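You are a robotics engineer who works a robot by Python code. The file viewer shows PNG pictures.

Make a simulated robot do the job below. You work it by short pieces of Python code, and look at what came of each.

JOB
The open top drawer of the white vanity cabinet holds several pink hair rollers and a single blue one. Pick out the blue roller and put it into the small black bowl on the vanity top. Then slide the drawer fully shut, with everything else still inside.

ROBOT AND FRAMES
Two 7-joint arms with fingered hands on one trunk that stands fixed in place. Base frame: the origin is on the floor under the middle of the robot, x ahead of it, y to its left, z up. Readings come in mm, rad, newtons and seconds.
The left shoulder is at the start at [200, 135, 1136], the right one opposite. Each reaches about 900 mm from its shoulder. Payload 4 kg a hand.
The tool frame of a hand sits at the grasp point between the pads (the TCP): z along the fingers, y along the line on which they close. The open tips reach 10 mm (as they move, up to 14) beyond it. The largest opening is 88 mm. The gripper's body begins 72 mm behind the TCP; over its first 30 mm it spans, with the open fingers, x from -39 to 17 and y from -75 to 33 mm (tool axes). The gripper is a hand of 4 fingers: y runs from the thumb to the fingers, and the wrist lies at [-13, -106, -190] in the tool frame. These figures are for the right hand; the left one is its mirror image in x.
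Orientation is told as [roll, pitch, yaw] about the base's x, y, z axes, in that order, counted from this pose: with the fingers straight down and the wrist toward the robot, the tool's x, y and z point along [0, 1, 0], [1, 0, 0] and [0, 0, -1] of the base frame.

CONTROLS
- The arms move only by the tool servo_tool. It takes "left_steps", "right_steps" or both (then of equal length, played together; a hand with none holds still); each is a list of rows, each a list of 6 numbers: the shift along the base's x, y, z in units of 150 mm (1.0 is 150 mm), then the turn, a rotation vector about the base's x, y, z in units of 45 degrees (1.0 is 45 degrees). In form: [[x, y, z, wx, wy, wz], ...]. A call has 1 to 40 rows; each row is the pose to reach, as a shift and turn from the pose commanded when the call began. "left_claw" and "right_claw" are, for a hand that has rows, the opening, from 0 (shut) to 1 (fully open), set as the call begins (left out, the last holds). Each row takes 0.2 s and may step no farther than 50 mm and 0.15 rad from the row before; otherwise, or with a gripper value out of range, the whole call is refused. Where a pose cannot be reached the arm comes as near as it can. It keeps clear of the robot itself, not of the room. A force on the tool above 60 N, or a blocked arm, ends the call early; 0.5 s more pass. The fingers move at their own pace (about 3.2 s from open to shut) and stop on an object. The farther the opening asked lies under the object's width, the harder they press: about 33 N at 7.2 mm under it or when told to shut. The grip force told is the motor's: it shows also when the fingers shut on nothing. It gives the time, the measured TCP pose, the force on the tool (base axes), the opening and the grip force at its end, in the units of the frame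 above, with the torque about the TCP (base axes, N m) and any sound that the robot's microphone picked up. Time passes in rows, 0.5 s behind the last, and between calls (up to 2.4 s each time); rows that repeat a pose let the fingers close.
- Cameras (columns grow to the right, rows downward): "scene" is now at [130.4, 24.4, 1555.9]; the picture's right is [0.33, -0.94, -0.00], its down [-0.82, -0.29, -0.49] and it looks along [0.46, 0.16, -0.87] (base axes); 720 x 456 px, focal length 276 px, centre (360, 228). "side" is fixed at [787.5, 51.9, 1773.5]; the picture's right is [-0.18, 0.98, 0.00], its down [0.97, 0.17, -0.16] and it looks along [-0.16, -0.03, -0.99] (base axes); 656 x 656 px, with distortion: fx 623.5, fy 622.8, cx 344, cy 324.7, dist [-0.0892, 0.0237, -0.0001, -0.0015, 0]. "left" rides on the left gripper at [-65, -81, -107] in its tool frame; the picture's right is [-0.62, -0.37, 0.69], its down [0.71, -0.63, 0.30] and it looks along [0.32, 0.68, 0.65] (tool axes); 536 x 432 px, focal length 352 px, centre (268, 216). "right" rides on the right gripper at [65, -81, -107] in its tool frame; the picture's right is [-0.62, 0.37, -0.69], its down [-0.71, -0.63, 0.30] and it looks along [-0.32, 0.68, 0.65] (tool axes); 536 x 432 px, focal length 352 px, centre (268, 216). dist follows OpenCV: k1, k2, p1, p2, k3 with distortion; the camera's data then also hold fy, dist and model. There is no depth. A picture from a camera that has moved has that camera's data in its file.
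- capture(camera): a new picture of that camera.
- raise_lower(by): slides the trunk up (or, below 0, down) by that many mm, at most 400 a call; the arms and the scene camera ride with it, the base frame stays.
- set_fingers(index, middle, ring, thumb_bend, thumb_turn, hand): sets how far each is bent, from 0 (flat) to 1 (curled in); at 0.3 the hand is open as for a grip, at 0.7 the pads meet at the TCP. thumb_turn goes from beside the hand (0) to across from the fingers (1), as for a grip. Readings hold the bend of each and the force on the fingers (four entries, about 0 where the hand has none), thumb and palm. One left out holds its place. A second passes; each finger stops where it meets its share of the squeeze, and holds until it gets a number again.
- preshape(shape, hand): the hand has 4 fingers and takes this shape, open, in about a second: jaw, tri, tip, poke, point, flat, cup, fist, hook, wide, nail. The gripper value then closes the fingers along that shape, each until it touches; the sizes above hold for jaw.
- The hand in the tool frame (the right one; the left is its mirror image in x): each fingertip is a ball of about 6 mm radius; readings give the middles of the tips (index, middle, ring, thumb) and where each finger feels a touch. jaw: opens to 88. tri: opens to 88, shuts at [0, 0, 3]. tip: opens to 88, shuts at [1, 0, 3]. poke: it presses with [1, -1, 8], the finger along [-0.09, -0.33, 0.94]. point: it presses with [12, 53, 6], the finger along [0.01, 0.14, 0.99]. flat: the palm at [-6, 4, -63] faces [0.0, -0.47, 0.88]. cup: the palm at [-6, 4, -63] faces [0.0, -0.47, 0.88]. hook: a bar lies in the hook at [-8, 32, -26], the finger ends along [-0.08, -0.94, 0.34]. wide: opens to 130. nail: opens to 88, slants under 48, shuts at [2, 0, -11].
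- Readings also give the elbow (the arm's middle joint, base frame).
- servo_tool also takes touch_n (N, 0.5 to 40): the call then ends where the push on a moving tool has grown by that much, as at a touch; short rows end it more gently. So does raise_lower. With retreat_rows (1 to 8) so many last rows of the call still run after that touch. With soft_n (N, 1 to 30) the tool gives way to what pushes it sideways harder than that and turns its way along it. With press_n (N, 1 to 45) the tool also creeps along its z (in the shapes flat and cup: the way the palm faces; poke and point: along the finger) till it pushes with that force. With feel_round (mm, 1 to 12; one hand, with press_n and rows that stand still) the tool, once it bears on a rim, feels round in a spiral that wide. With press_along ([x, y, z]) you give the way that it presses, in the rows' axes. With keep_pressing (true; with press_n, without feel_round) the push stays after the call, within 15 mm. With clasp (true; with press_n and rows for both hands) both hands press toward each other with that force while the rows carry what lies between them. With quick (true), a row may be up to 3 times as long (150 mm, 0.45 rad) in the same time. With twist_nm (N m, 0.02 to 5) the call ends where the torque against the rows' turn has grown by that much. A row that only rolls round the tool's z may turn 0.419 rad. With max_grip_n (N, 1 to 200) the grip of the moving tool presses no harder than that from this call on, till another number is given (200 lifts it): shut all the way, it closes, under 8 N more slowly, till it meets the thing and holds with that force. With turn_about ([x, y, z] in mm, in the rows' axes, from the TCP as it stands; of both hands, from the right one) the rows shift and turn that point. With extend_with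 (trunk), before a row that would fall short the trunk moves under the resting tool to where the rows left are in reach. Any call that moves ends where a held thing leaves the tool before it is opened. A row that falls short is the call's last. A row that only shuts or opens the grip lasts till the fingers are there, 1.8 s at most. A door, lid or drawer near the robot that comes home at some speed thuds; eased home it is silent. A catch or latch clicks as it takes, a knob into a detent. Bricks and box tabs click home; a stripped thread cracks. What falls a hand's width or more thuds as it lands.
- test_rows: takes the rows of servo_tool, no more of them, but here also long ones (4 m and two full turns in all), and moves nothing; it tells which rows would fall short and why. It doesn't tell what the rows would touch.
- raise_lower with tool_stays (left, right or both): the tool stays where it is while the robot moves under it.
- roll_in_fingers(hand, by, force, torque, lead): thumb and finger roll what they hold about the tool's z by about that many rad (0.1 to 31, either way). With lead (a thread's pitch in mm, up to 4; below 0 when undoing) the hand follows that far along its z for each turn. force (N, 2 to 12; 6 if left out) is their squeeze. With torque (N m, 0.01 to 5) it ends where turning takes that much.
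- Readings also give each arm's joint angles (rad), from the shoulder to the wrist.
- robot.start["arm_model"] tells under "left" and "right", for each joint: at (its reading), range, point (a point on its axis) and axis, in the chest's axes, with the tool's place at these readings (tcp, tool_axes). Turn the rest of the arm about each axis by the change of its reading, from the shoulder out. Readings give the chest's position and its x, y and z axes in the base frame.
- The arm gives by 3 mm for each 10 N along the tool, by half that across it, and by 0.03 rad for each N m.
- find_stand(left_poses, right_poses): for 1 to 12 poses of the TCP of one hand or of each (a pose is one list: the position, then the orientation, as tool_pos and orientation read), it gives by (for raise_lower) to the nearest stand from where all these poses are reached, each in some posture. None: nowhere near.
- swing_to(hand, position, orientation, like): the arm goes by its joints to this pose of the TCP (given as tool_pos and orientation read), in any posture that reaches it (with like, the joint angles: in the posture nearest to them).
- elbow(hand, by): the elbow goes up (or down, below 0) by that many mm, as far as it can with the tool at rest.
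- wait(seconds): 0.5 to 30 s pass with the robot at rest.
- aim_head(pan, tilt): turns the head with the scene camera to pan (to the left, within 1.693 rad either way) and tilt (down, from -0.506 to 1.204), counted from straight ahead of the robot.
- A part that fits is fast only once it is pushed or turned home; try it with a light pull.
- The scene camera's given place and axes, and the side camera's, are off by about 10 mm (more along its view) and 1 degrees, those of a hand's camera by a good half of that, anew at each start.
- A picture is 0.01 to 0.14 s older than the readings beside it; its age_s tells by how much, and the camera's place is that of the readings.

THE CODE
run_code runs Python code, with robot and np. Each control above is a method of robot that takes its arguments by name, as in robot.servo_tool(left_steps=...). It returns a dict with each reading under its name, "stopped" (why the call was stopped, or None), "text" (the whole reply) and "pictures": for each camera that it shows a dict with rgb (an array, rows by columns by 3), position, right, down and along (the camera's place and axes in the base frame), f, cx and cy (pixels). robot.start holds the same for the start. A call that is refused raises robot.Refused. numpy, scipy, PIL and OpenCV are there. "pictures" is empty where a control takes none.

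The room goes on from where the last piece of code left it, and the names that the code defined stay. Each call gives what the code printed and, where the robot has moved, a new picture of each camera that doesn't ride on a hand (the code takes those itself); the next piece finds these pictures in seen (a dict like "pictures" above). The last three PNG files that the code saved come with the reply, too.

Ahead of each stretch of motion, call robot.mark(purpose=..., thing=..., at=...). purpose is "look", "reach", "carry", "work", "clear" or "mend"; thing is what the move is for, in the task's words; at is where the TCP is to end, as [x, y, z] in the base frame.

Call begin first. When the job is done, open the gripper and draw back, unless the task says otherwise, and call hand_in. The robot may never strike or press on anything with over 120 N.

Request:
begin()

```text
The code runs in /workdir/runs/start0.
clock: 0.0
left_tool_pos: [569.0, 289.1, 1100.8]
left_orientation: [0.0, 0.001, 0.001]
left_contact_force: [-0.2, 0.1, 0.5]
left_torque: [-0.02, 0.0, 0.01]
left_width: 87.6
left_finger_force: 0.2
left_shape: jaw
left_bend: [0.3, 0.3, 0.3, 0.3, 0.97]
left_finger forces: [0.0, 0.0, 0.0, 0.1, 0.0, 0.0]
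left_fingertips: [[-5.0, 49.0, 1.2], [9.2, 50.0, 1.9], [23.4, 50.1, 0.2], [-0.5, -50.5, 1.1]]
left_joint angles: [0.286, 0.065, -0.29, 2.299, 1.042, 0.408, -1.473]
left_elbow: [251.0, 159.9, 1493.5]
right_tool_pos: [486.3, -200.6, 1130.6]
right_orientation: [0.0, 0.002, 0.0]
right_contact_force: [0.2, -0.2, -1.0]
right_torque: [0.0, 0.0, 0.01]
right_width: 87.6
right_finger_force: 0.1
right_shape: jaw
right_bend: [0.3, 0.3, 0.3, 0.3, 0.97]
right_finger forces: [0.0, 0.0, 0.1, 0.0, 0.0, 0.0]
right_fingertips: [[5.1, 49.6, 2.1], [-9.6, 49.4, 3.3], [-22.5, 49.5, -0.1], [0.6, -50.0, 0.8]]
right_joint angles: [0.033, -0.342, -0.293, 2.557, 0.346, 0.316, -0.639]
right_elbow: [111.4, -142.2, 1489.4]
trunk travel left (down, up): [-591.0, 179.0]
chest position: [201.4, -0.0, 1135.4]
chest axes: [[1.0, 0.0, -0.001], [0.0, 1.0, -0.0001], [0.001, 0.0001, 1.0]]
head pan, tilt: [0.339, 1.063]
at 0 s; pictures: scene, side
```

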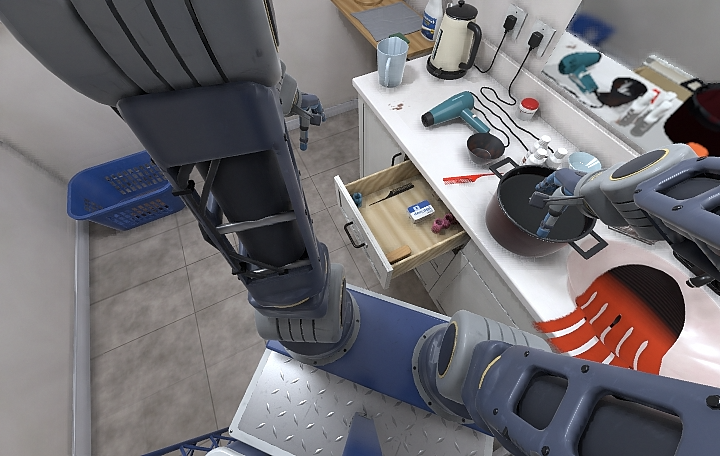

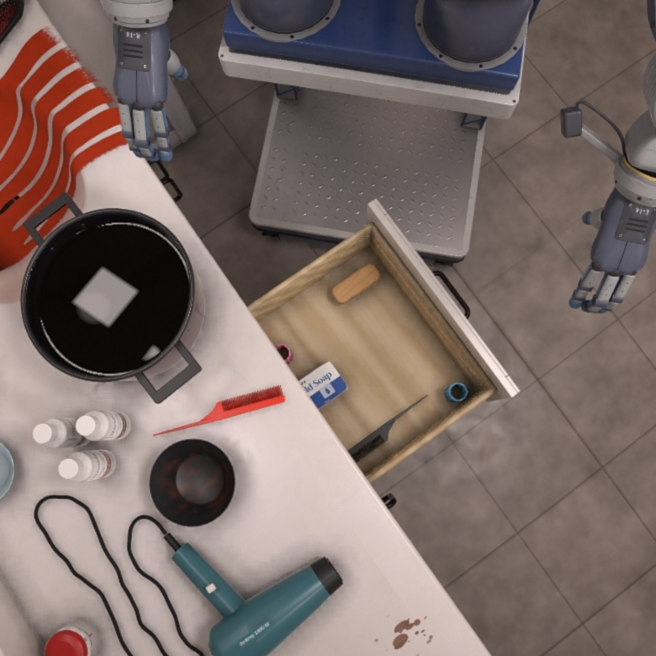

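```python
from PIL import Image
import cv2
print(robot.start.keys())
P = robot.start['pictures']
for k,v in P.items():
    print(k,{a:b for a,b in v.items() if a!='rgb'})
print(robot.start['arm_model'])
def crop(pic,box,s,name):
    im=Image.fromarray(np.asarray(pic['rgb']).astype(np.uint8)).crop(box)
    im=im.resize((im.width*s,im.height*s),Image.BICUBIC); im.save(name)
crop(P['scene'],(320,120,520,300),5,'a.png')
crop(P['side'],(340,260,540,500),5,'b.png')
l=robot.capture(camera='left')
print(l.keys())
Image.fromarray(l['pictures']['left']['rgb']).save('c.png')
```

```text
dict_keys(['stopped', 'text', 'clock', 'left_tool_pos', 'left_orientation', 'left_contact_force', 'left_torque', 'left_width', 'left_finger_force', 'left_shape', 'left_bend', 'left_finger forces', 'left_fingertips', 'left_joint angles', 'left_elbow', 'right_tool_pos', 'right_orientation', 'right_contact_force', 'right_torque', 'right_width', 'right_finger_force', 'right_shape', 'right_bend', 'right_finger forces', 'right_fingertips', 'right_joint angles', 'right_elbow', 'trunk travel left (down, up)', 'chest position', 'chest axes', 'head pan, tilt', 'pictures', 'arm_model'])
scene {'position': array([ 130.4,   24.4, 1555.9]), 'right': array([ 3.325e-01, -9.431e-01, -3.000e-04]), 'down': array([-0.8247, -0.2906, -0.4852]), 'along': array([ 0.4575,  0.1616, -0.8744]), 'f': 276.5, 'cx': 360.0, 'cy': 228.0, 'age_s': 0.117}
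right {'position': array([ 405.5, -134.4, 1238.3]), 'right': array([ 0.3682, -0.6204,  0.6925]), 'down': array([-0.63  , -0.7142, -0.3049]), 'along': array([ 0.6837, -0.324 , -0.6539]), 'f': 352.5, 'cx': 268.0, 'cy': 216.0, 'age_s': 0.129}
left {'position': array([ 487.6,  223.5, 1208.7]), 'right': array([-0.3692, -0.6191, -0.6931]), 'down': array([-0.6291,  0.7154, -0.3038]), 'along': array([ 0.684 ,  0.3239, -0.6536]), 'f': 352.5, 'cx': 268.0, 'cy': 216.0, 'age_s': 0.121}
side {'position': array([ 787.5,   51.9, 1773.5]), 'right': array([-0.176 ,  0.9844,  0.    ]), 'down': array([ 0.972 ,  0.1738, -0.1583]), 'along': array([-0.1558, -0.0279, -0.9874]), 'f': 623.5, 'cx': 344.0, 'cy': 324.7, 'fy': 622.8, 'dist': array([-0.0892,  0.0237, -0.0001, -0.0015,  0.    ]), 'model': 'radial', 'age_s': 0.106}
{'left': {'at': [0.28693, 0.0644, -0.29042, 2.2986, 1.04266, 0.40806, -1.47341], 'range': [[-2.16421, 2.16421], [-1.46608, 2.05949], [-2.56563, 2.56563], [0.03491, 2.56563], [-2.86234, 2.86234], [-2.00713, 2.00713], [-3.00197, 3.00197]], 'point': [[-1.0, 134.9, -149.5], [-1.2, 134.9, 0.5], [5.4, 136.9, 108.4], [51.7, 161.6, 357.9], [133.6, 216.0, 311.5], [260.5, 301.8, 157.3], [302.7, 301.9, 101.5]], 'axis': [[-0.001, -0.0001, 1.0], [-0.283, 0.9591, -0.0002], [-0.0607, -0.0181, -0.998], [-0.5453, 0.8381, 0.0179], [-0.5839, -0.3951, 0.7092], [-0.7943, 0.0973, -0.5997], [-0.6026, -0.0002, 0.7981]], 'slides': [False, False, False, False, False, False, False], 'tcp': [366.6, 289.3, -32.4], 'tool_axes': [[-0.0001, 1.0, 0.0002], [1.0, 0.0001, 0.0009], [0.0009, 0.0002, -1.0]]}, 'right': {'at': [0.03316, -0.34226, -0.29391, 2.55761, 0.3461, 0.31625, -0.63844], 'range': [[-2.16421, 2.16421], [-1.46608, 2.05949], [-2.56563, 2.56563], [0.03491, 2.56563], [-2.86234, 2.86234], [-2.00713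, 2.00713], [-3.00197, 3.00197]], 'point': [[-1.0, -135.1, -149.5], [-1.2, -135.1, 0.5], [-37.5, -133.9, 102.3], [-89.4, -142.9, 351.8], [10.2, -171.5, 318.8], [178.0, -211.8, 186.6], [220.2, -211.8, 130.8]], 'axis': [[0.001, 0.0001, -1.0], [0.0332, 0.9994, 0.0001], [-0.3364, 0.0111, 0.9416], [0.3044, 0.9475, 0.0976], [0.772, -0.1854, -0.6079], [0.4756, 0.803, 0.3591], [0.6026, 0.0, -0.798]], 'slides': [False, False, False, False, False, False, False], 'tcp': [284.1, -199.2, -3.1], 'tool_axes': [[-0.0001, 1.0, 0.0], [1.0, 0.0001, 0.001], [0.001, 0.0, -1.0]]}}
dict_keys(['stopped', 'text', 'taken', 'pictures'])
at 0 s; pictures: a.png, b.png, c.png
```

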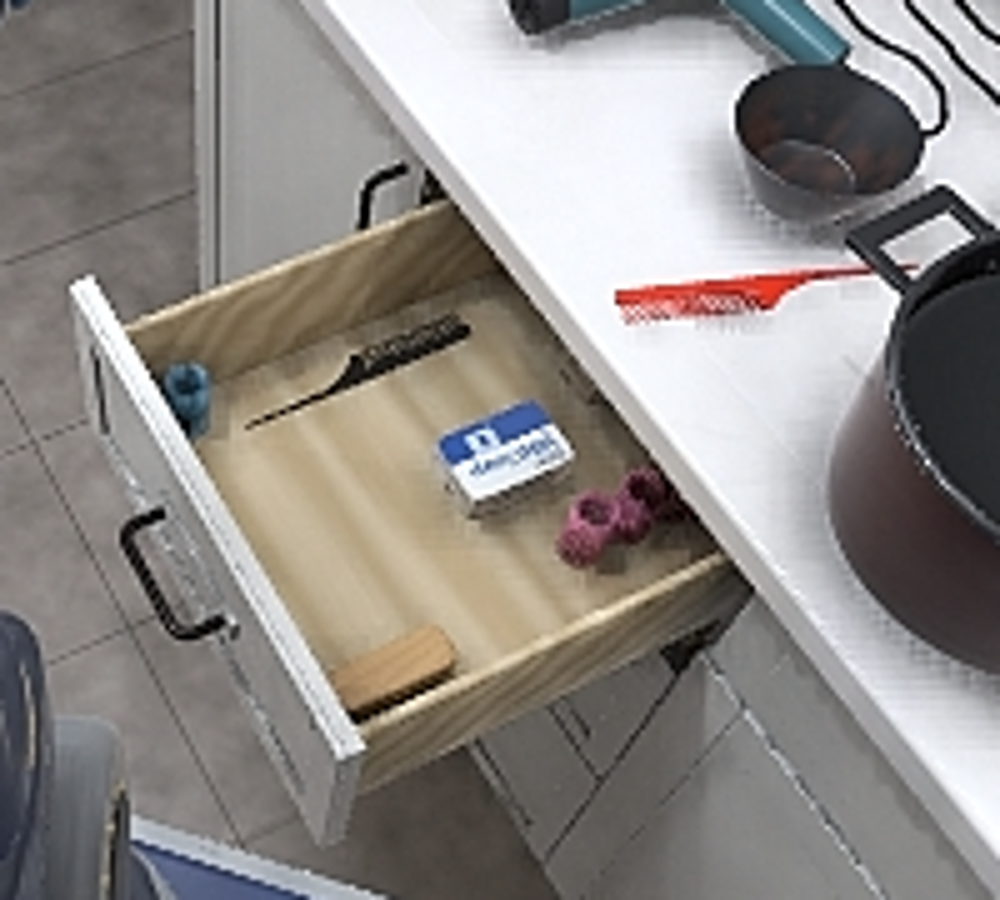

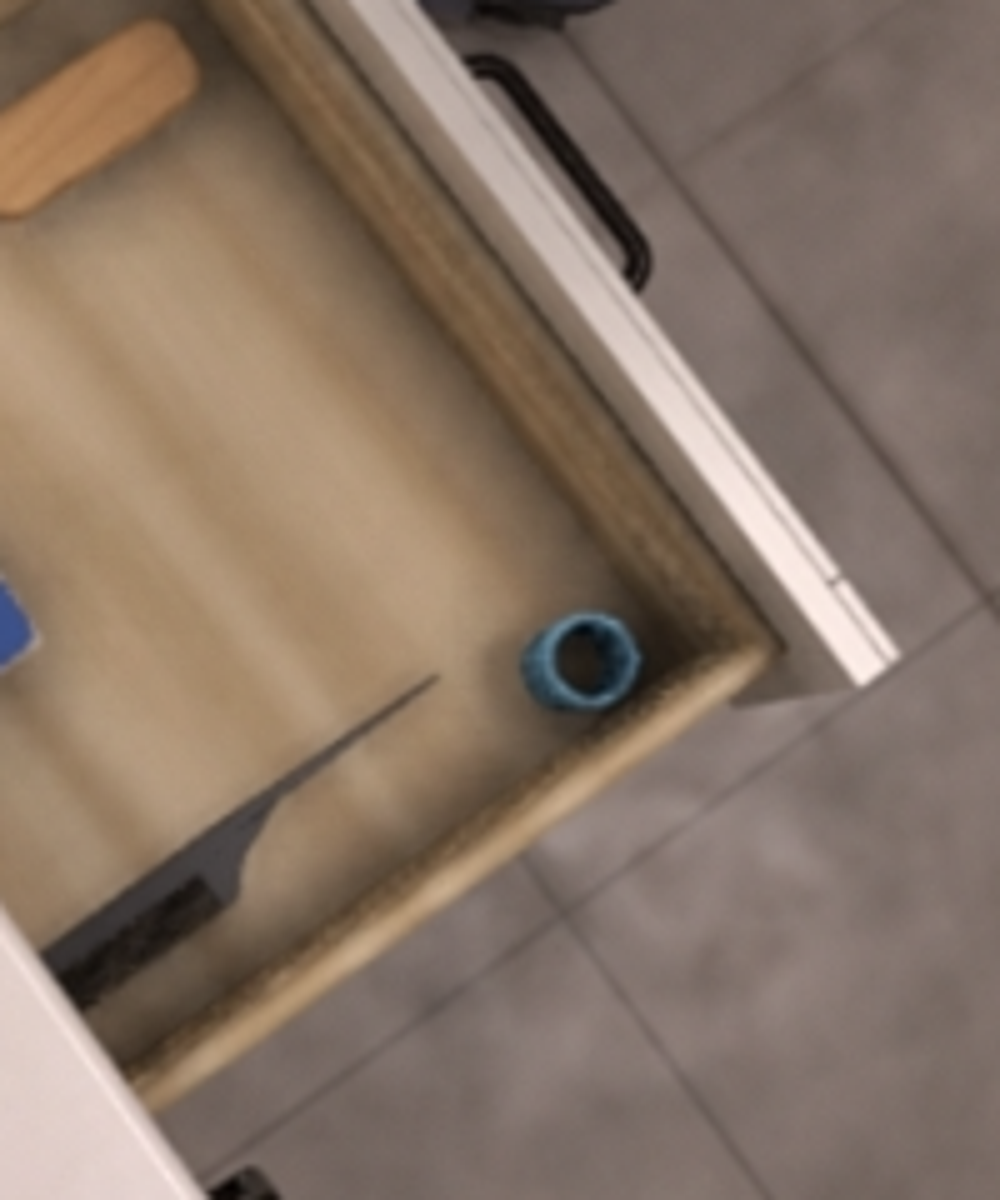

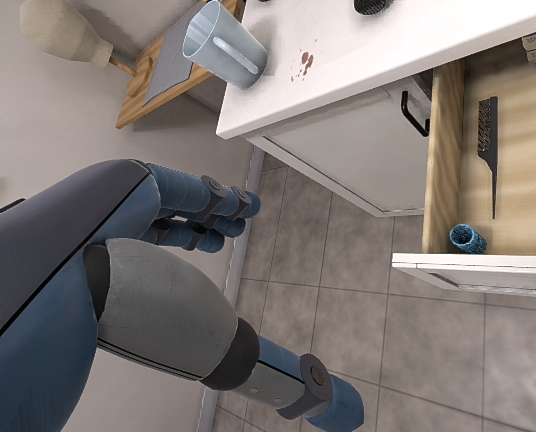

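```python
PL=l['pictures']['left']
crop(PL,(376,160,536,320),6,'a.png')
crop(P['scene'],(325,165,385,225),16,'b.png')
r=robot.capture(camera='right'); PR=r['pictures']['right']
crop(PR,(0,0,536,432),2,'c.png')
```

```text
at 0 s; pictures: a.png, b.png, c.png
```

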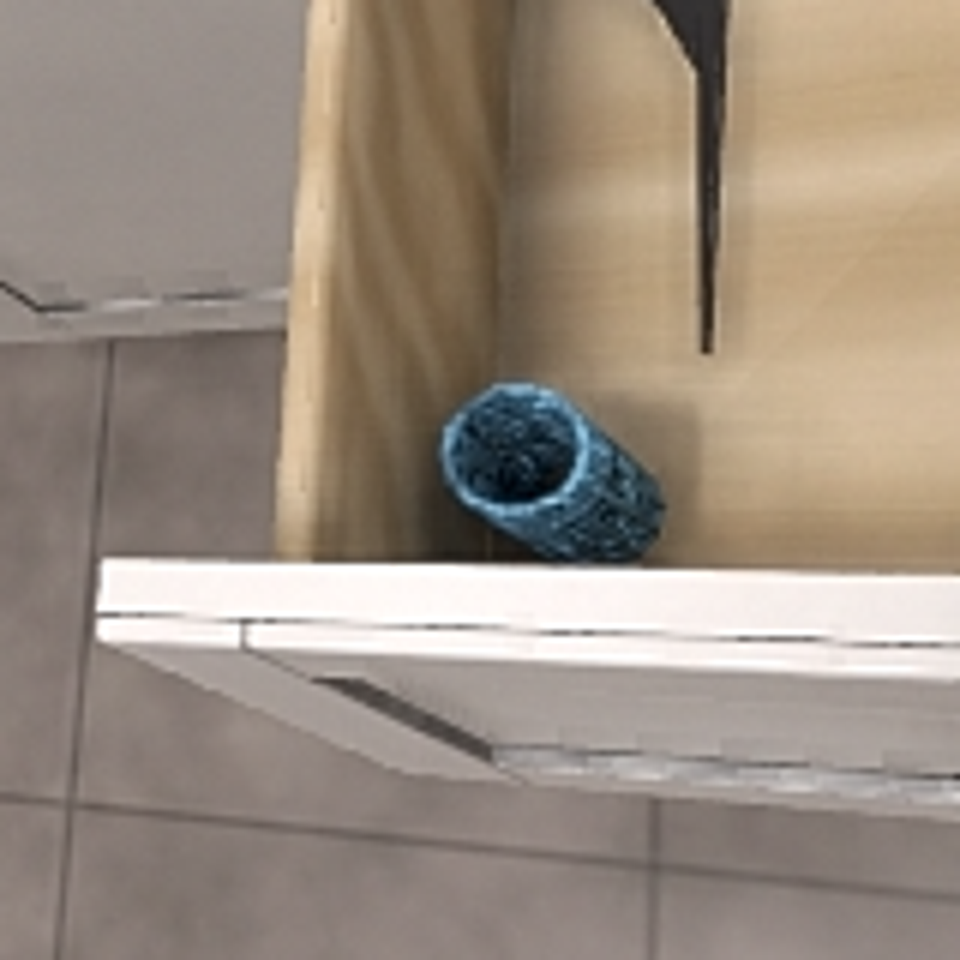

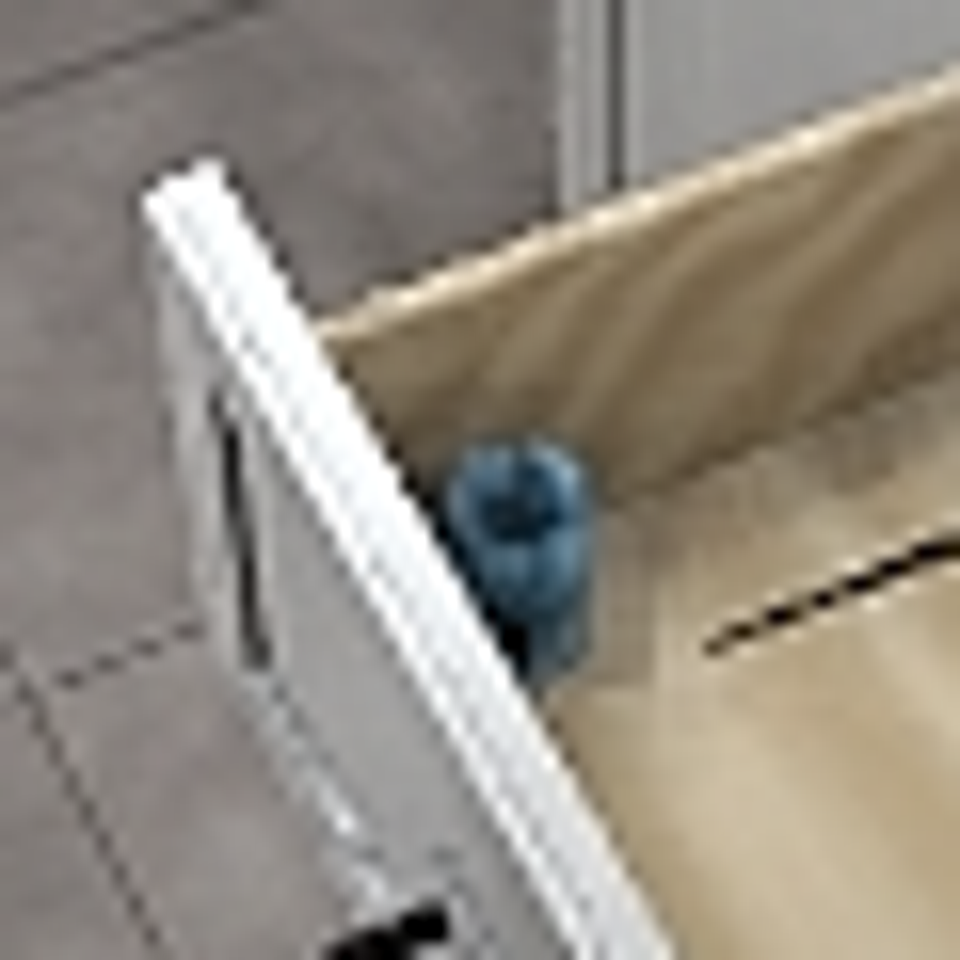

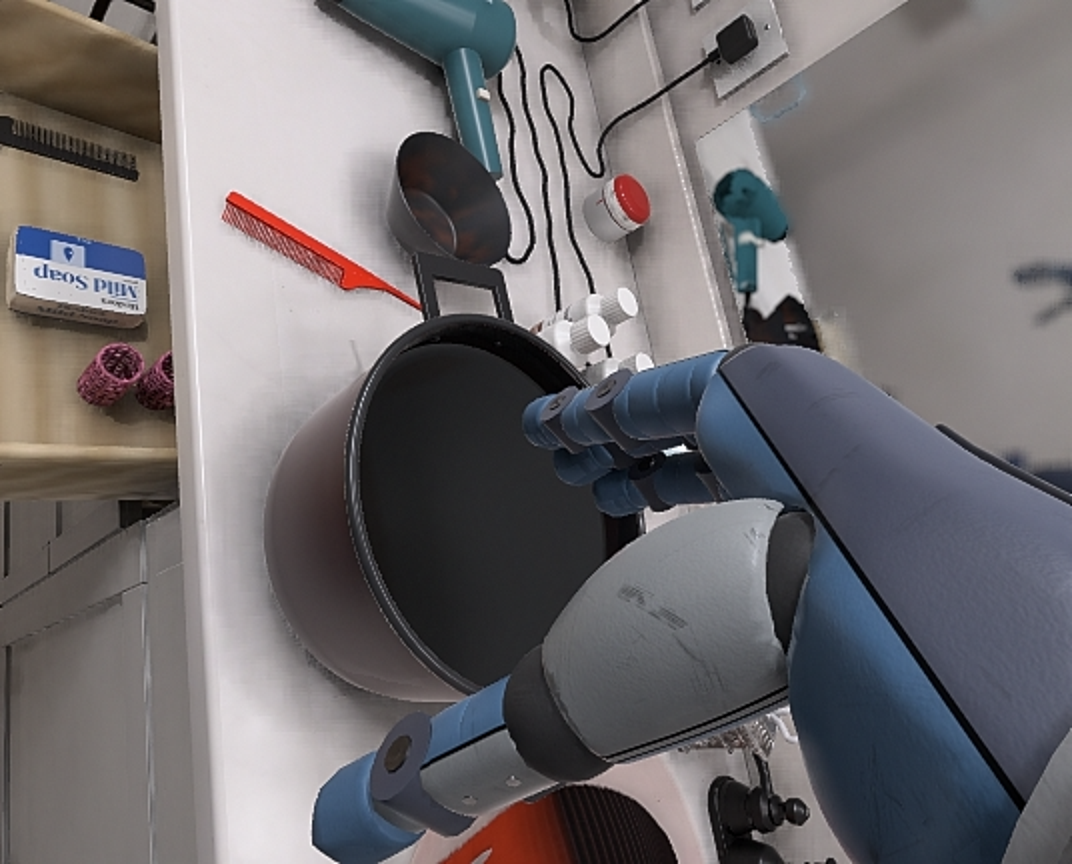

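```python
def ray(pic,u,v):
    f=pic['f']; fy=pic.get('fy',f)
    if 'dist' in pic:
        K=np.array([[f,0,pic['cx']],[0,fy,pic['cy']],[0,0,1]])
        x,y=cv2.undistortPoints(np.array([[[u,v]]],float),K,np.array(pic['dist']))[0,0]
    else:
        x,y=(u-pic['cx'])/f,(v-pic['cy'])/fy
    d=x*pic['right']+y*pic['down']+pic['along']
    return np.array(pic['position'],float),d/np.linalg.norm(d)
def proj(pic,p):
    q=np.array(p,float)-pic['position']
    c=np.array([q@pic['right'],q@pic['down'],q@pic['along']])
    x,y=c[0]/c[2],c[1]/c[2]
    if 'dist' in pic:
        k1,k2,p1,p2,k3=pic['dist']; r2=x*x+y*y; k=1+k1*r2+k2*r2**2+k3*r2**3
        x,y=x*k+2*p1*x*y+p2*(r2+2*x*x),y*k+p1*(r2+2*y*y)+2*p2*x*y
    return np.array([pic['f']*x+pic['cx'],pic.get('fy',pic['f'])*y+pic['cy']])
def tri(obs):
    A=np.zeros((3,3));b=np.zeros(3)
    for pic,u,v in obs:
        o,d=ray(pic,u,v);M=np.eye(3)-np.outer(d,d);A+=M;b+=M@o
    p=np.linalg.solve(A,b)
    return p,[np.round(proj(pic,p)-[u,v],1) for pic,u,v in obs]
def onz(pic,u,v,z):
    o,d=ray(pic,u,v);return o+d*(z-o[2])/d[2]
np.set_printoptions(precision=1,suppress=True)
S=P['scene'];D=P['side']
pts={
'rtop':[(PL,376+515/6,160+450/6),(S,325+518/16,165+497/16),(D,340+588/5,260+660/5)],
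'combtip':[(PL,376+707/6,160+353/6),(S,325+705/16,165+652/16),(D,340+438/5,260+677/5)],
'front_in':[(PL,376+103/6,160+560/6),(S,325+212/16,165+155/16),(D,340+860/5,260+686/5)],
'front_out':[(PL,376+97/6,160+641/6),(S,325+140/16,165+195/16),(D,340+900/5,260+658/5)],
}
for k,o in pts.items():
    print(k,tri(o), tri([o[0],o[2]])[0], tri([o[0],o[1]])[0], tri([o[1],o[2]])[0])
crop(D,(130,330,390,550),4,'a.png')
crop(D,(230,180,490,400),4,'b.png')
crop(PL,(336,0,536,200),5,'c.png')
```

```text
rtop (array([699.9, 234.4, 708.6]), [array([-0. ,  0.4]), array([0.4, 0. ]), array([0.6, 0. ])]) [700.1 233.7 708.8] [698.6 234.6 711. ] [699.9 234.7 708. ]
combtip (array([710.7, 190.5, 651.3]), [array([0. , 0.9]), array([ 0.3, -0.2]), array([-0.1, -0. ])]) [710.8 190.  654. ] [710.7 190.5 651.2] [710.6 191.2 649.6]
front_in (array([700.5, 303.8, 801.6]), [array([-1.3,  0.7]), array([0.6, 0.2]), array([ 0.4, -0.2])]) [700.8 302.9 800.3] [693.  300.9 813.2] [700.8 304.8 801.4]
front_out (array([689.5, 316.5, 796.8]), [array([-0.6,  1.3]), array([ 0.7, -0. ]), array([ 0.4, -0. ])]) [689.8 315.1 797.9] [687.1 315.7 800.7] [689.4 317.6 795.8]
at 0 s; pictures: a.png, b.png, c.png
```

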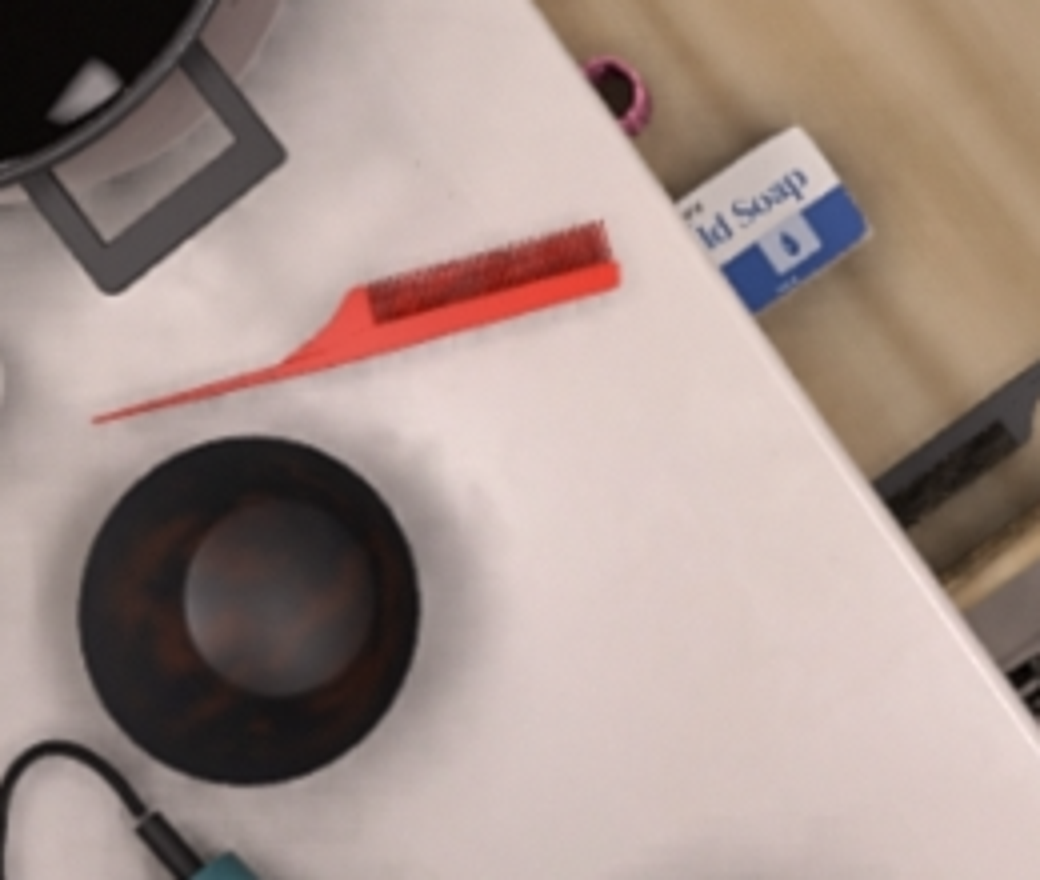

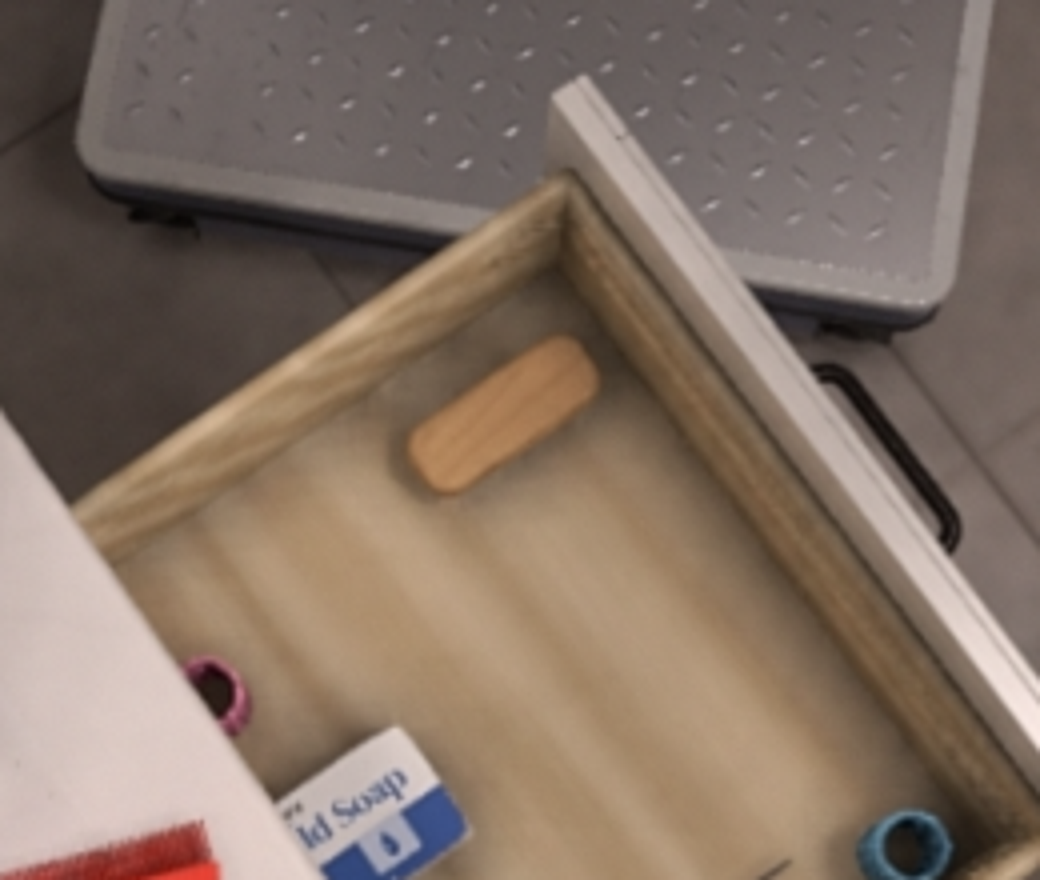

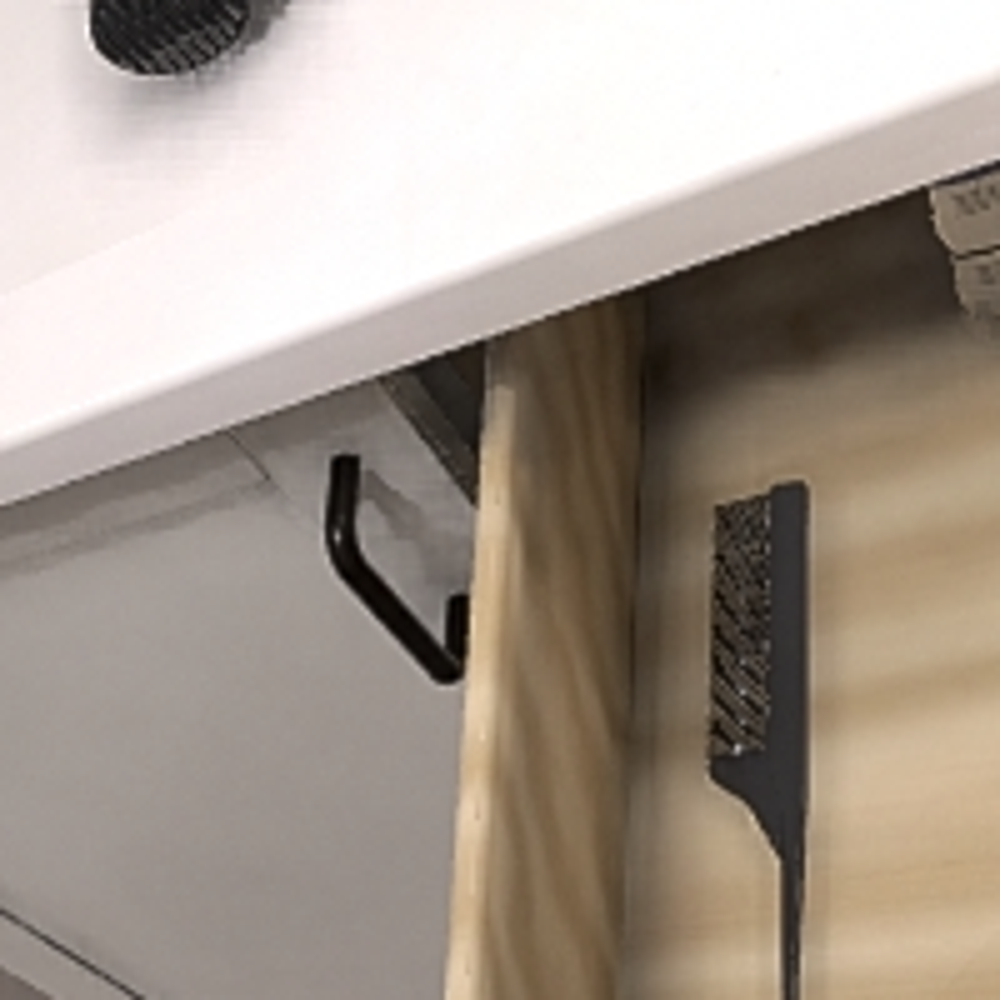

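```python
pts={
'frontR_in':[(S,320+364/5,120+748/5),(D,230+553/4,180+96/4)],
'frontR_out':[(S,320+342/5,120+760/5),(D,230+585/4,180+74/4)],
'bowl':[(S,320+830/5,120+130/5),(D,130+250/4,330+611/4),(PR,453/2,199/2)],
'redcomb':[(S,320+615/5,120+293/5),(D,130+620/4,330+286/4),(PR,232/2,191/2)],
'soap':[(S,320+438/5,120+437/5),(D,130+870/4,330+232/4),(PR,17/2,226/2)],
'handleL':[(S,320+126/5,120+535/5),(D,340+642/5,260+262/5)],
'handleR':[(S,320+180/5,120+634/5),(D,340+497/5,260+67/5)],
'pothandle':[(S,320+946/5,120+186/5),(D,130+110/4,330+296/4),(PR,503/2,270/2)],
'pothandle2':[(S,320+846/5,120+238/5),(D,130+288/4,330+157/4),(PR,414/2,253/2)],
}
for k,o in pts.items():
    print(k,tri(o))
a=onz(D,340+860/5,260+686/5,800);b=onz(D,230+553/4,180+96/4,800)
print(a,b,np.linalg.norm(a-b),np.degrees(np.arctan2(*(a-b)[[1,0]])))
U=(a-b)/np.linalg.norm(a-b)   # along the front, to the roller's side
V=np.array([U[1],-U[0],0])   # closing direction
R0=np.array([699.9,234.4,708.6])
def uv(p): return np.array([(p-R0)@U,(p-R0)@V,p[2]])
print('front in',uv(a),uv(b),'out',uv(onz(D,340+900/5,260+658/5,800)))
for z in (740,750,760,770,780):
    print(z,'L outer',uv(onz(PL,376+275/6,160+555/6,z)),uv(onz(PL,336+485/5,390/5,z)),'inner',uv(onz(PL,376+318/6,160+555/6,z)),
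      '| D outer',uv(onz(D,340+778/5,260+652/5,z)),uv(onz(D,340+155/5,260+1112/5,z)),'inner corner',uv(onz(D,340+735/5,260+648/5,z)),
      '| S outer',uv(onz(S,325+312/16,165+322/16,z)),uv(onz(S,325+950/16,165+68/16,z)))
print('floor edge',uv(onz(PL,376+500/6,160+340/6,648)),uv(onz(PL,336+640/5,400/5,648)))
print('floor front edge',uv(onz(D,340+620/5,260+580/5,648)),uv(onz(D,230+560/4,180+265/4,648)))
print('roller rim',[uv(onz(PL,376+x/6,160+y/6,708.6)) for x,y in [(441,452),(590,445),(520,382),(510,518)]])
print('roller rim D',[uv(onz(D,340+x/5,260+y/5,708.6)) for x,y in [(640,660),(588,611),(585,711),(537,660)]])
print('roller inner',[uv(onz(PL,376+x/6,160+y/6,708.6)) for x,y in [(454,455),(578,445),(510,505)]])
```

```text
frontR_in (array([428.8,  28.7, 797.8]), [array([0.2, 0. ]), array([0.3, 0. ])])
frontR_out (array([417.3,  39.3, 798.4]), [array([-0.1, -0. ]), array([-0.2, -0. ])])
bowl (array([ 907.7, -143.5,  875.9]), [array([-1.1,  3.4]), array([0.5, 0.8]), array([ 5., -4.])])
redcomb (array([770.2, -41.3, 830.3]), [array([-0.1,  2.2]), array([0. , 0.4]), array([ 2.6, -4.1])])
soap (array([723.9,  45.7, 680. ]), [array([-0.4,  1.8]), array([-0.6, -0.4]), array([ 3.3, -3.9])])
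handleL (array([560. , 231.3, 709. ]), [array([-0., -0.]), array([-0.1,  0. ])])
handleR (array([500.3, 170.1, 709.7]), [array([-0.2, -0.1]), array([-0.4, -0. ])])
pothandle (array([ 806.8, -196.8,  944.6]), [array([-0.8,  3.4]), array([-0.2,  0.8]), array([ 4.3, -5. ])])
pothandle2 (array([ 750.3, -148. ,  942.2]), [array([-0.5,  3.4]), array([0.1, 0.7]), array([ 4.4, -5.8])])
[700.9 303.6 800. ] [429.6  28.3 800. ] 386.5701254815961 45.427603265330816
front in [ 50.  -47.9 800. ] [-336.6  -47.9  800. ] out [ 50.5 -63.6 800. ]
740 L outer [ 38.9 -31.4 740. ] [ 37.7 245.  740. ] inner [ 29.5 -31.3 740. ] | D outer [ 32.3 -47.  740. ] [ 33.4 208.9 740. ] inner corner [ 22.8 -36.  740. ] | S outer [ 45.6 -32.1 740. ] [ 47.8 136.5 740. ]
750 L outer [ 34.7 -33.8 750. ] [ 33.5 236.7 750. ] inner [ 25.5 -33.7 750. ] | D outer [ 31.3 -44.7 750. ] [ 32.4 208.7 750. ] inner corner [ 21.9 -33.8 750. ] | S outer [ 38.3 -34.9 750. ] [ 40.5 131.6 750. ]
760 L outer [ 30.6 -36.2 760. ] [ 29.4 228.4 760. ] inner [ 21.6 -36.1 760. ] | D outer [ 30.3 -42.4 760. ] [ 31.4 208.5 760. ] inner corner [ 21.  -31.7 760. ] | S outer [ 31.  -37.6 760. ] [ 33.2 126.8 760. ]
770 L outer [ 26.4 -38.6 770. ] [ 25.2 220.1 770. ] inner [ 17.6 -38.5 770. ] | D outer [ 29.3 -40.1 770. ] [ 30.4 208.3 770. ] inner corner [ 20.1 -29.5 770. ] | S outer [ 23.7 -40.4 770. ] [ 25.9 122.  770. ]
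780 L outer [ 22.2 -41.  780. ] [ 21.1 211.8 780. ] inner [ 13.6 -40.9 780. ] | D outer [ 28.4 -37.8 780. ] [ 29.4 208.1 780. ] inner corner [ 19.3 -27.3 780. ] | S outer [ 16.4 -43.2 780. ] [ 18.6 117.1 780. ]
floor edge [ 23.3  47.5 648. ] [ 22.8 295.5 648. ]
floor front edge [-13.2 -36.8 648. ] [-309.1  -39.3  648. ]
roller rim [array([ 15.6,   0.6, 708.6]), array([-15.1,   1.3, 708.6]), array([ -0.6,  16.6, 708.6]), array([  0.6, -15.1, 708.6])]
roller rim D [array([  9.8, -13.8, 708.6]), array([-14. ,  -9.2, 708.6]), array([ 12.7,  12. , 708.6]), array([-10.8,  15.1, 708.6])]
roller inner [array([ 12.8,  -0.2, 708.6]), array([-12.7,   1.3, 708.6]), array([  0.7, -12.1, 708.6])]
at 0 s; pictures: none, as the robot has not moved
```

```python
crop(D,(540,170,656,330),7,'a.png')
im1=Image.fromarray(S['rgb']).crop((270,70,340,160)).resize((700,900),Image.BICUBIC)
im2=Image.fromarray(S['rgb']).crop((520,155,610,245)).resize((900,900),Image.BICUBIC)
im=Image.new('RGB',(1600,900));im.paste(im1,(0,0));im.paste(im2,(700,0));im.save('b.png')
crop(PL,(0,130,400,432),3,'c.png')
```

```text
at 0 s; pictures: a.png, b.png, c.png
```

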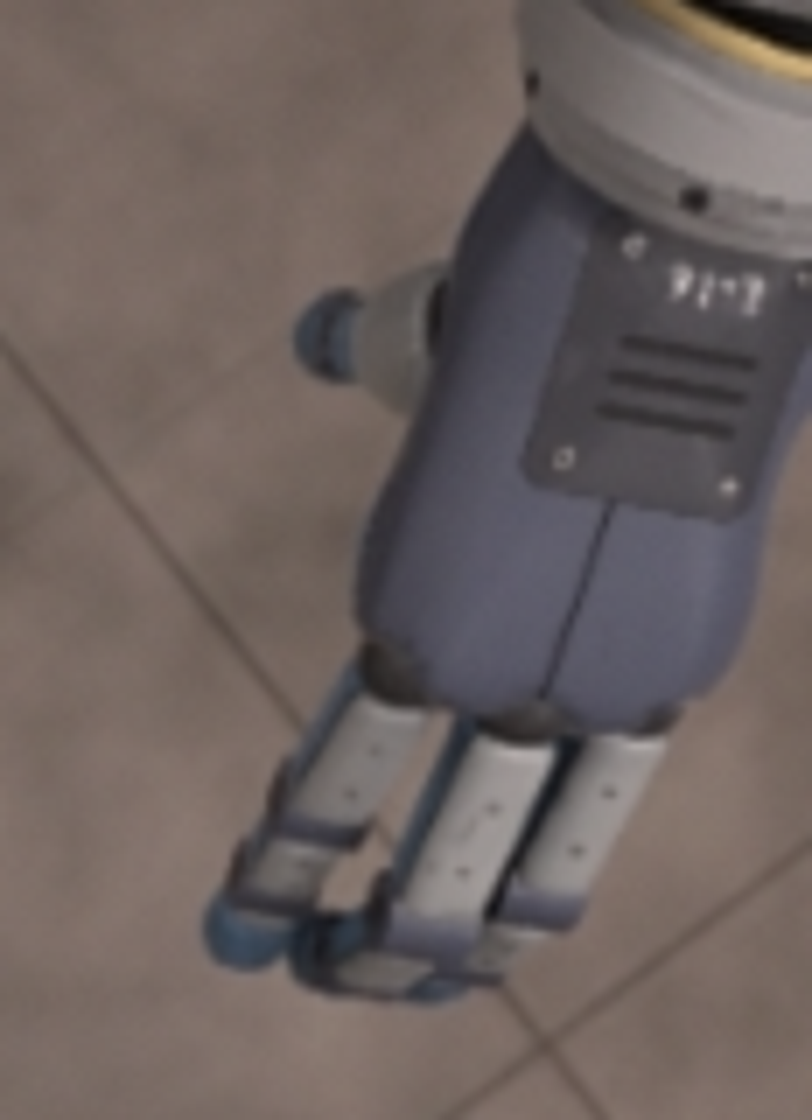

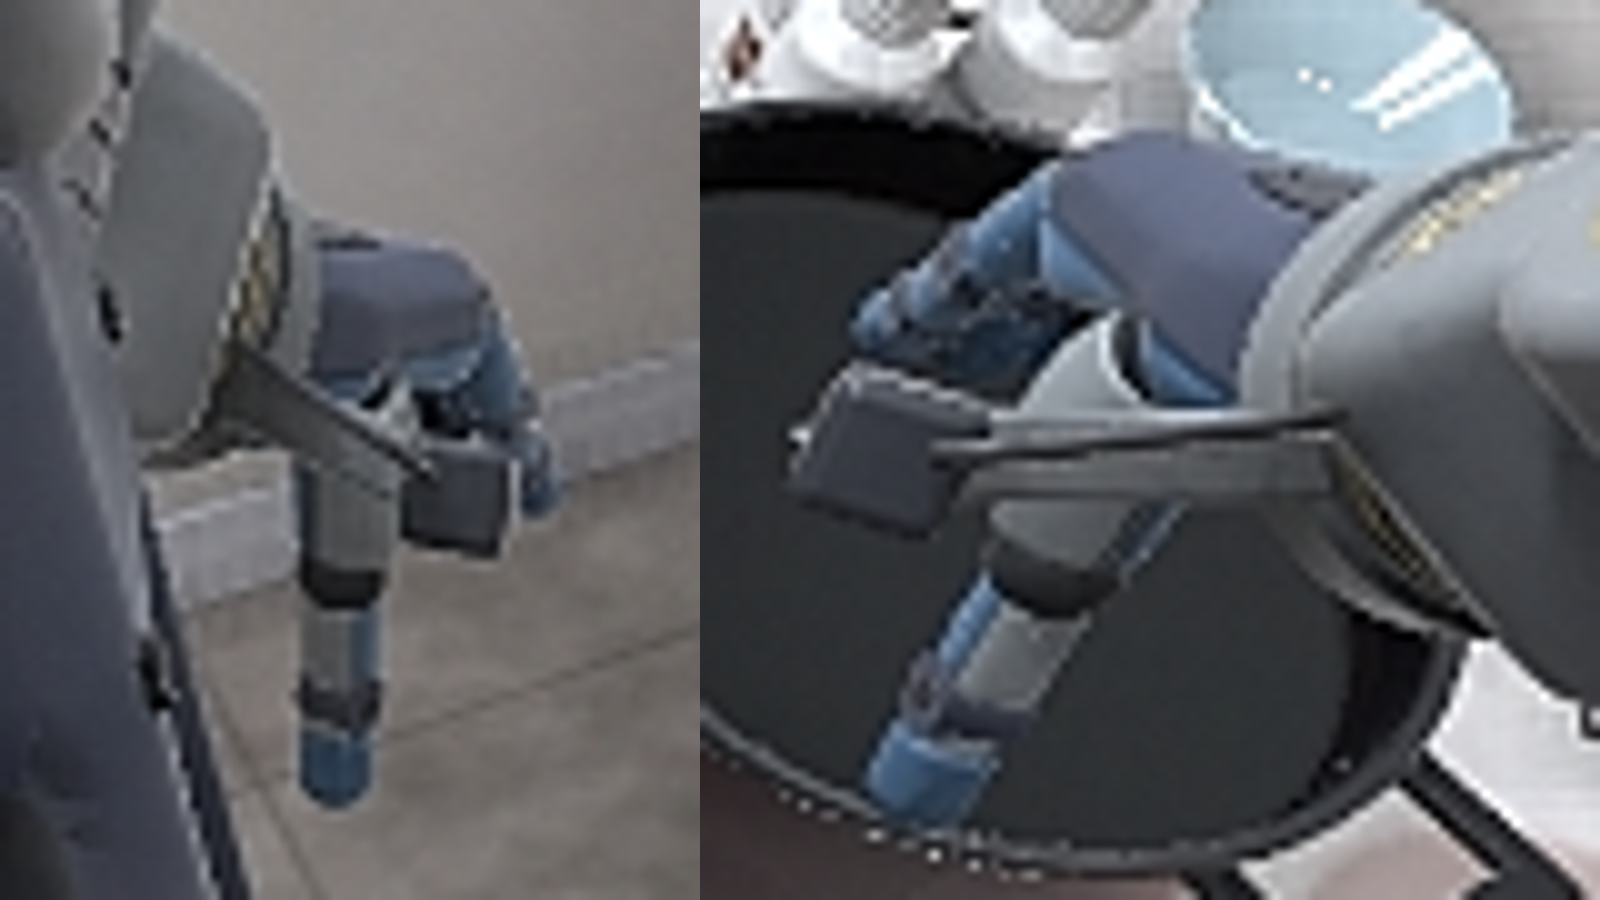

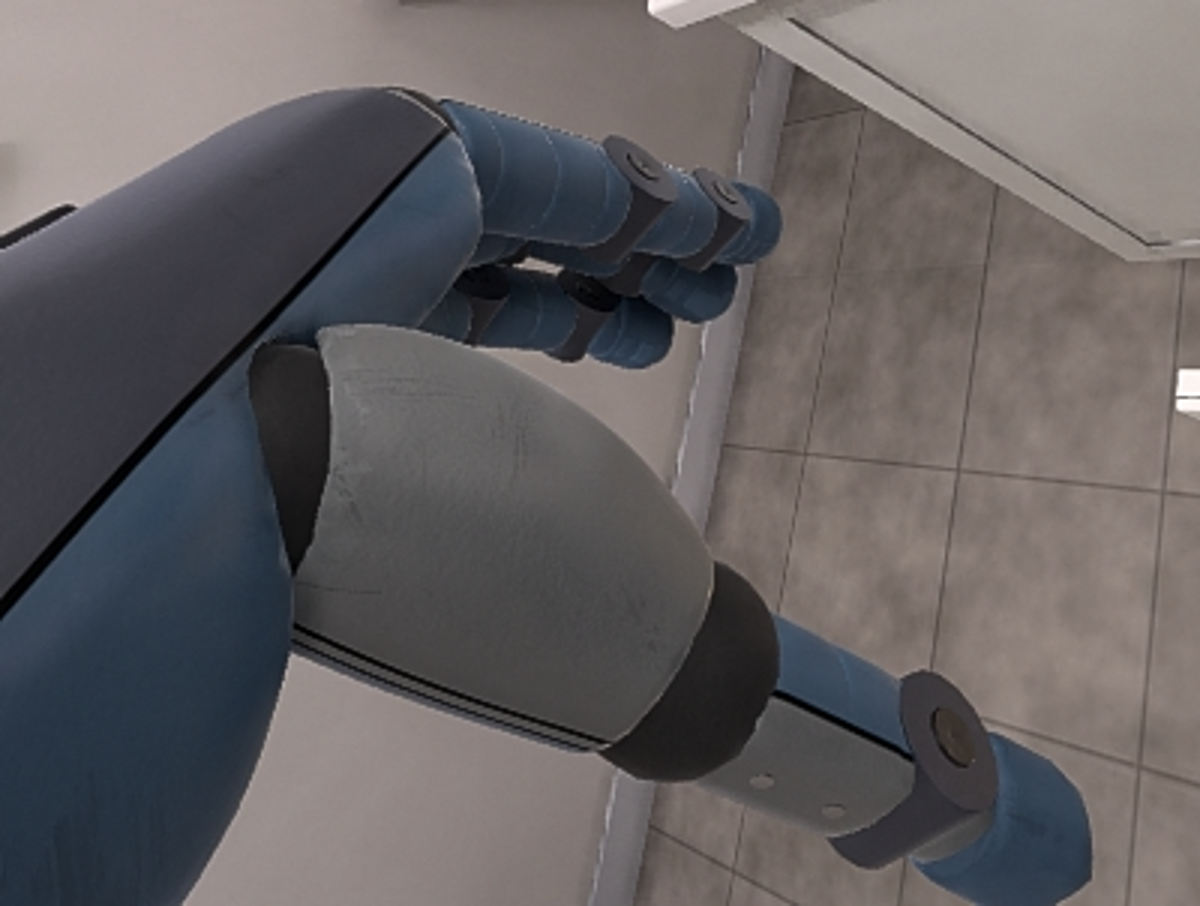

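```python
from scipy.spatial.transform import Rotation as Rot
B0=np.array([[0,1,0],[1,0,0],[0,0,-1]],float).T
def Rof(o): return Rot.from_euler('xyz',o).as_matrix()@B0
def oof(R): return Rot.from_matrix(R@B0.T).as_euler('xyz')
tp=np.array(robot.start['left_tool_pos']);Rl=Rof(robot.start['left_orientation'])
J={'itip':((243,930),(745,222)),'idip':((278,895),(712,220)),'ipip':((320,815),(632,200)),'ikn':((395,675),(415,165)),
'mtip':((325,950),(700,287)),'mdip':((375,975),(615,262)),'mpip':((425,925),(515,222)),'rtip':((435,970),(640,335)),'rdip':((485,960),(580,315)),'rpip':((540,895),(475,305)),'ttip':((335,335),(1020,840))}
for k,(d,c) in J.items():
    p,e=tri([(D,540+d[0]/7,170+d[1]/7),(PL,c[0]/3,130+c[1]/3)])
    print(k,Rl.T@(p-tp),e)
for t in robot.start['left_fingertips']:
    p=tp+Rl@np.array(t); print((proj(D,p)-[540,170])*7,(proj(PL,p)-[0,130])*3,(proj(S,p)-[270,70])*10)
def onx(c,x):
    o,d=ray(PL,c[0]/3,130+c[1]/3);o=Rl.T@(o-tp);d=Rl.T@d;return o+d*(x-o[0])/d[0]
for k,c,x in [('itip',(745,222),-5),('idip',(712,220),-6),('ipip',(632,200),-6),('ikn',(415,165),-7),('ttip',(1020,840),0),('tip',(925,765),-1),('tmcp',(675,665),-3),('tbase',(290,470),-5)]:
    print(k,onx(c,x))
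```

```text
itip [-8.4 43.7 -3.7] [array([0.3, 0. ]), array([ 0.5, -0.4])]
idip [ -7.4  39.7 -12.6] [array([-0.5,  0. ]), array([-0.9,  0.7])]
ipip [ -9.2  31.4 -32.1] [array([-0.6,  0.1]), array([-1.1,  0.9])]
ikn [-11.   17.8 -65.5] [array([ 0.8, -0.2]), array([ 1.9, -1.6])]
mtip [ 5.9 44.  -1.9] [array([ 0.5, -0. ]), array([ 0.8, -0.7])]
mdip [ 10.1  49.7 -14.7] [array([ 0.9, -0.1]), array([ 1.4, -1.2])]
mpip [  8.3  46.3 -36. ] [array([ 0.3, -0. ]), array([ 0.5, -0.5])]
rtip [21.4 45.3 -4.7] [array([-1. ,  0.2]), array([-1.5,  1.3])]
rdip [ 23.1  46.  -16.9] [array([-2.2,  0.4]), array([-3.5,  3.1])]
rpip [ 22.7  39.8 -37.4] [array([-1.9,  0.5]), array([-3.3,  2.9])]
ttip [ -6.3 -54.7 -10.4] [array([ 0.5, -0.1]), array([ 1.2, -1.6])]
[250.9 971.8] [745.1 225.8] [555.7 513.3]
[334.9 994.1] [697.6 282.3] [503.3 499.6]
[ 425.1 1008.3] [643.7 335.3] [448.5 480.2]
[343.4 387.4] [1026.2  819.3] [364.3 796.2]
itip [-5.  50.4  1.8]
idip [-6.  43.7 -9.3]
ipip [ -6.   39.1 -26.8]
ikn [ -7.   23.5 -63.3]
ttip [  0.  -52.3  -1.1]
tip [ -1.  -44.6 -12.7]
tmcp [ -3.  -36.3 -44.3]
tbase [ -5.  -23.3 -78.1]
at 0 s; pictures: none, as the robot has not moved
```

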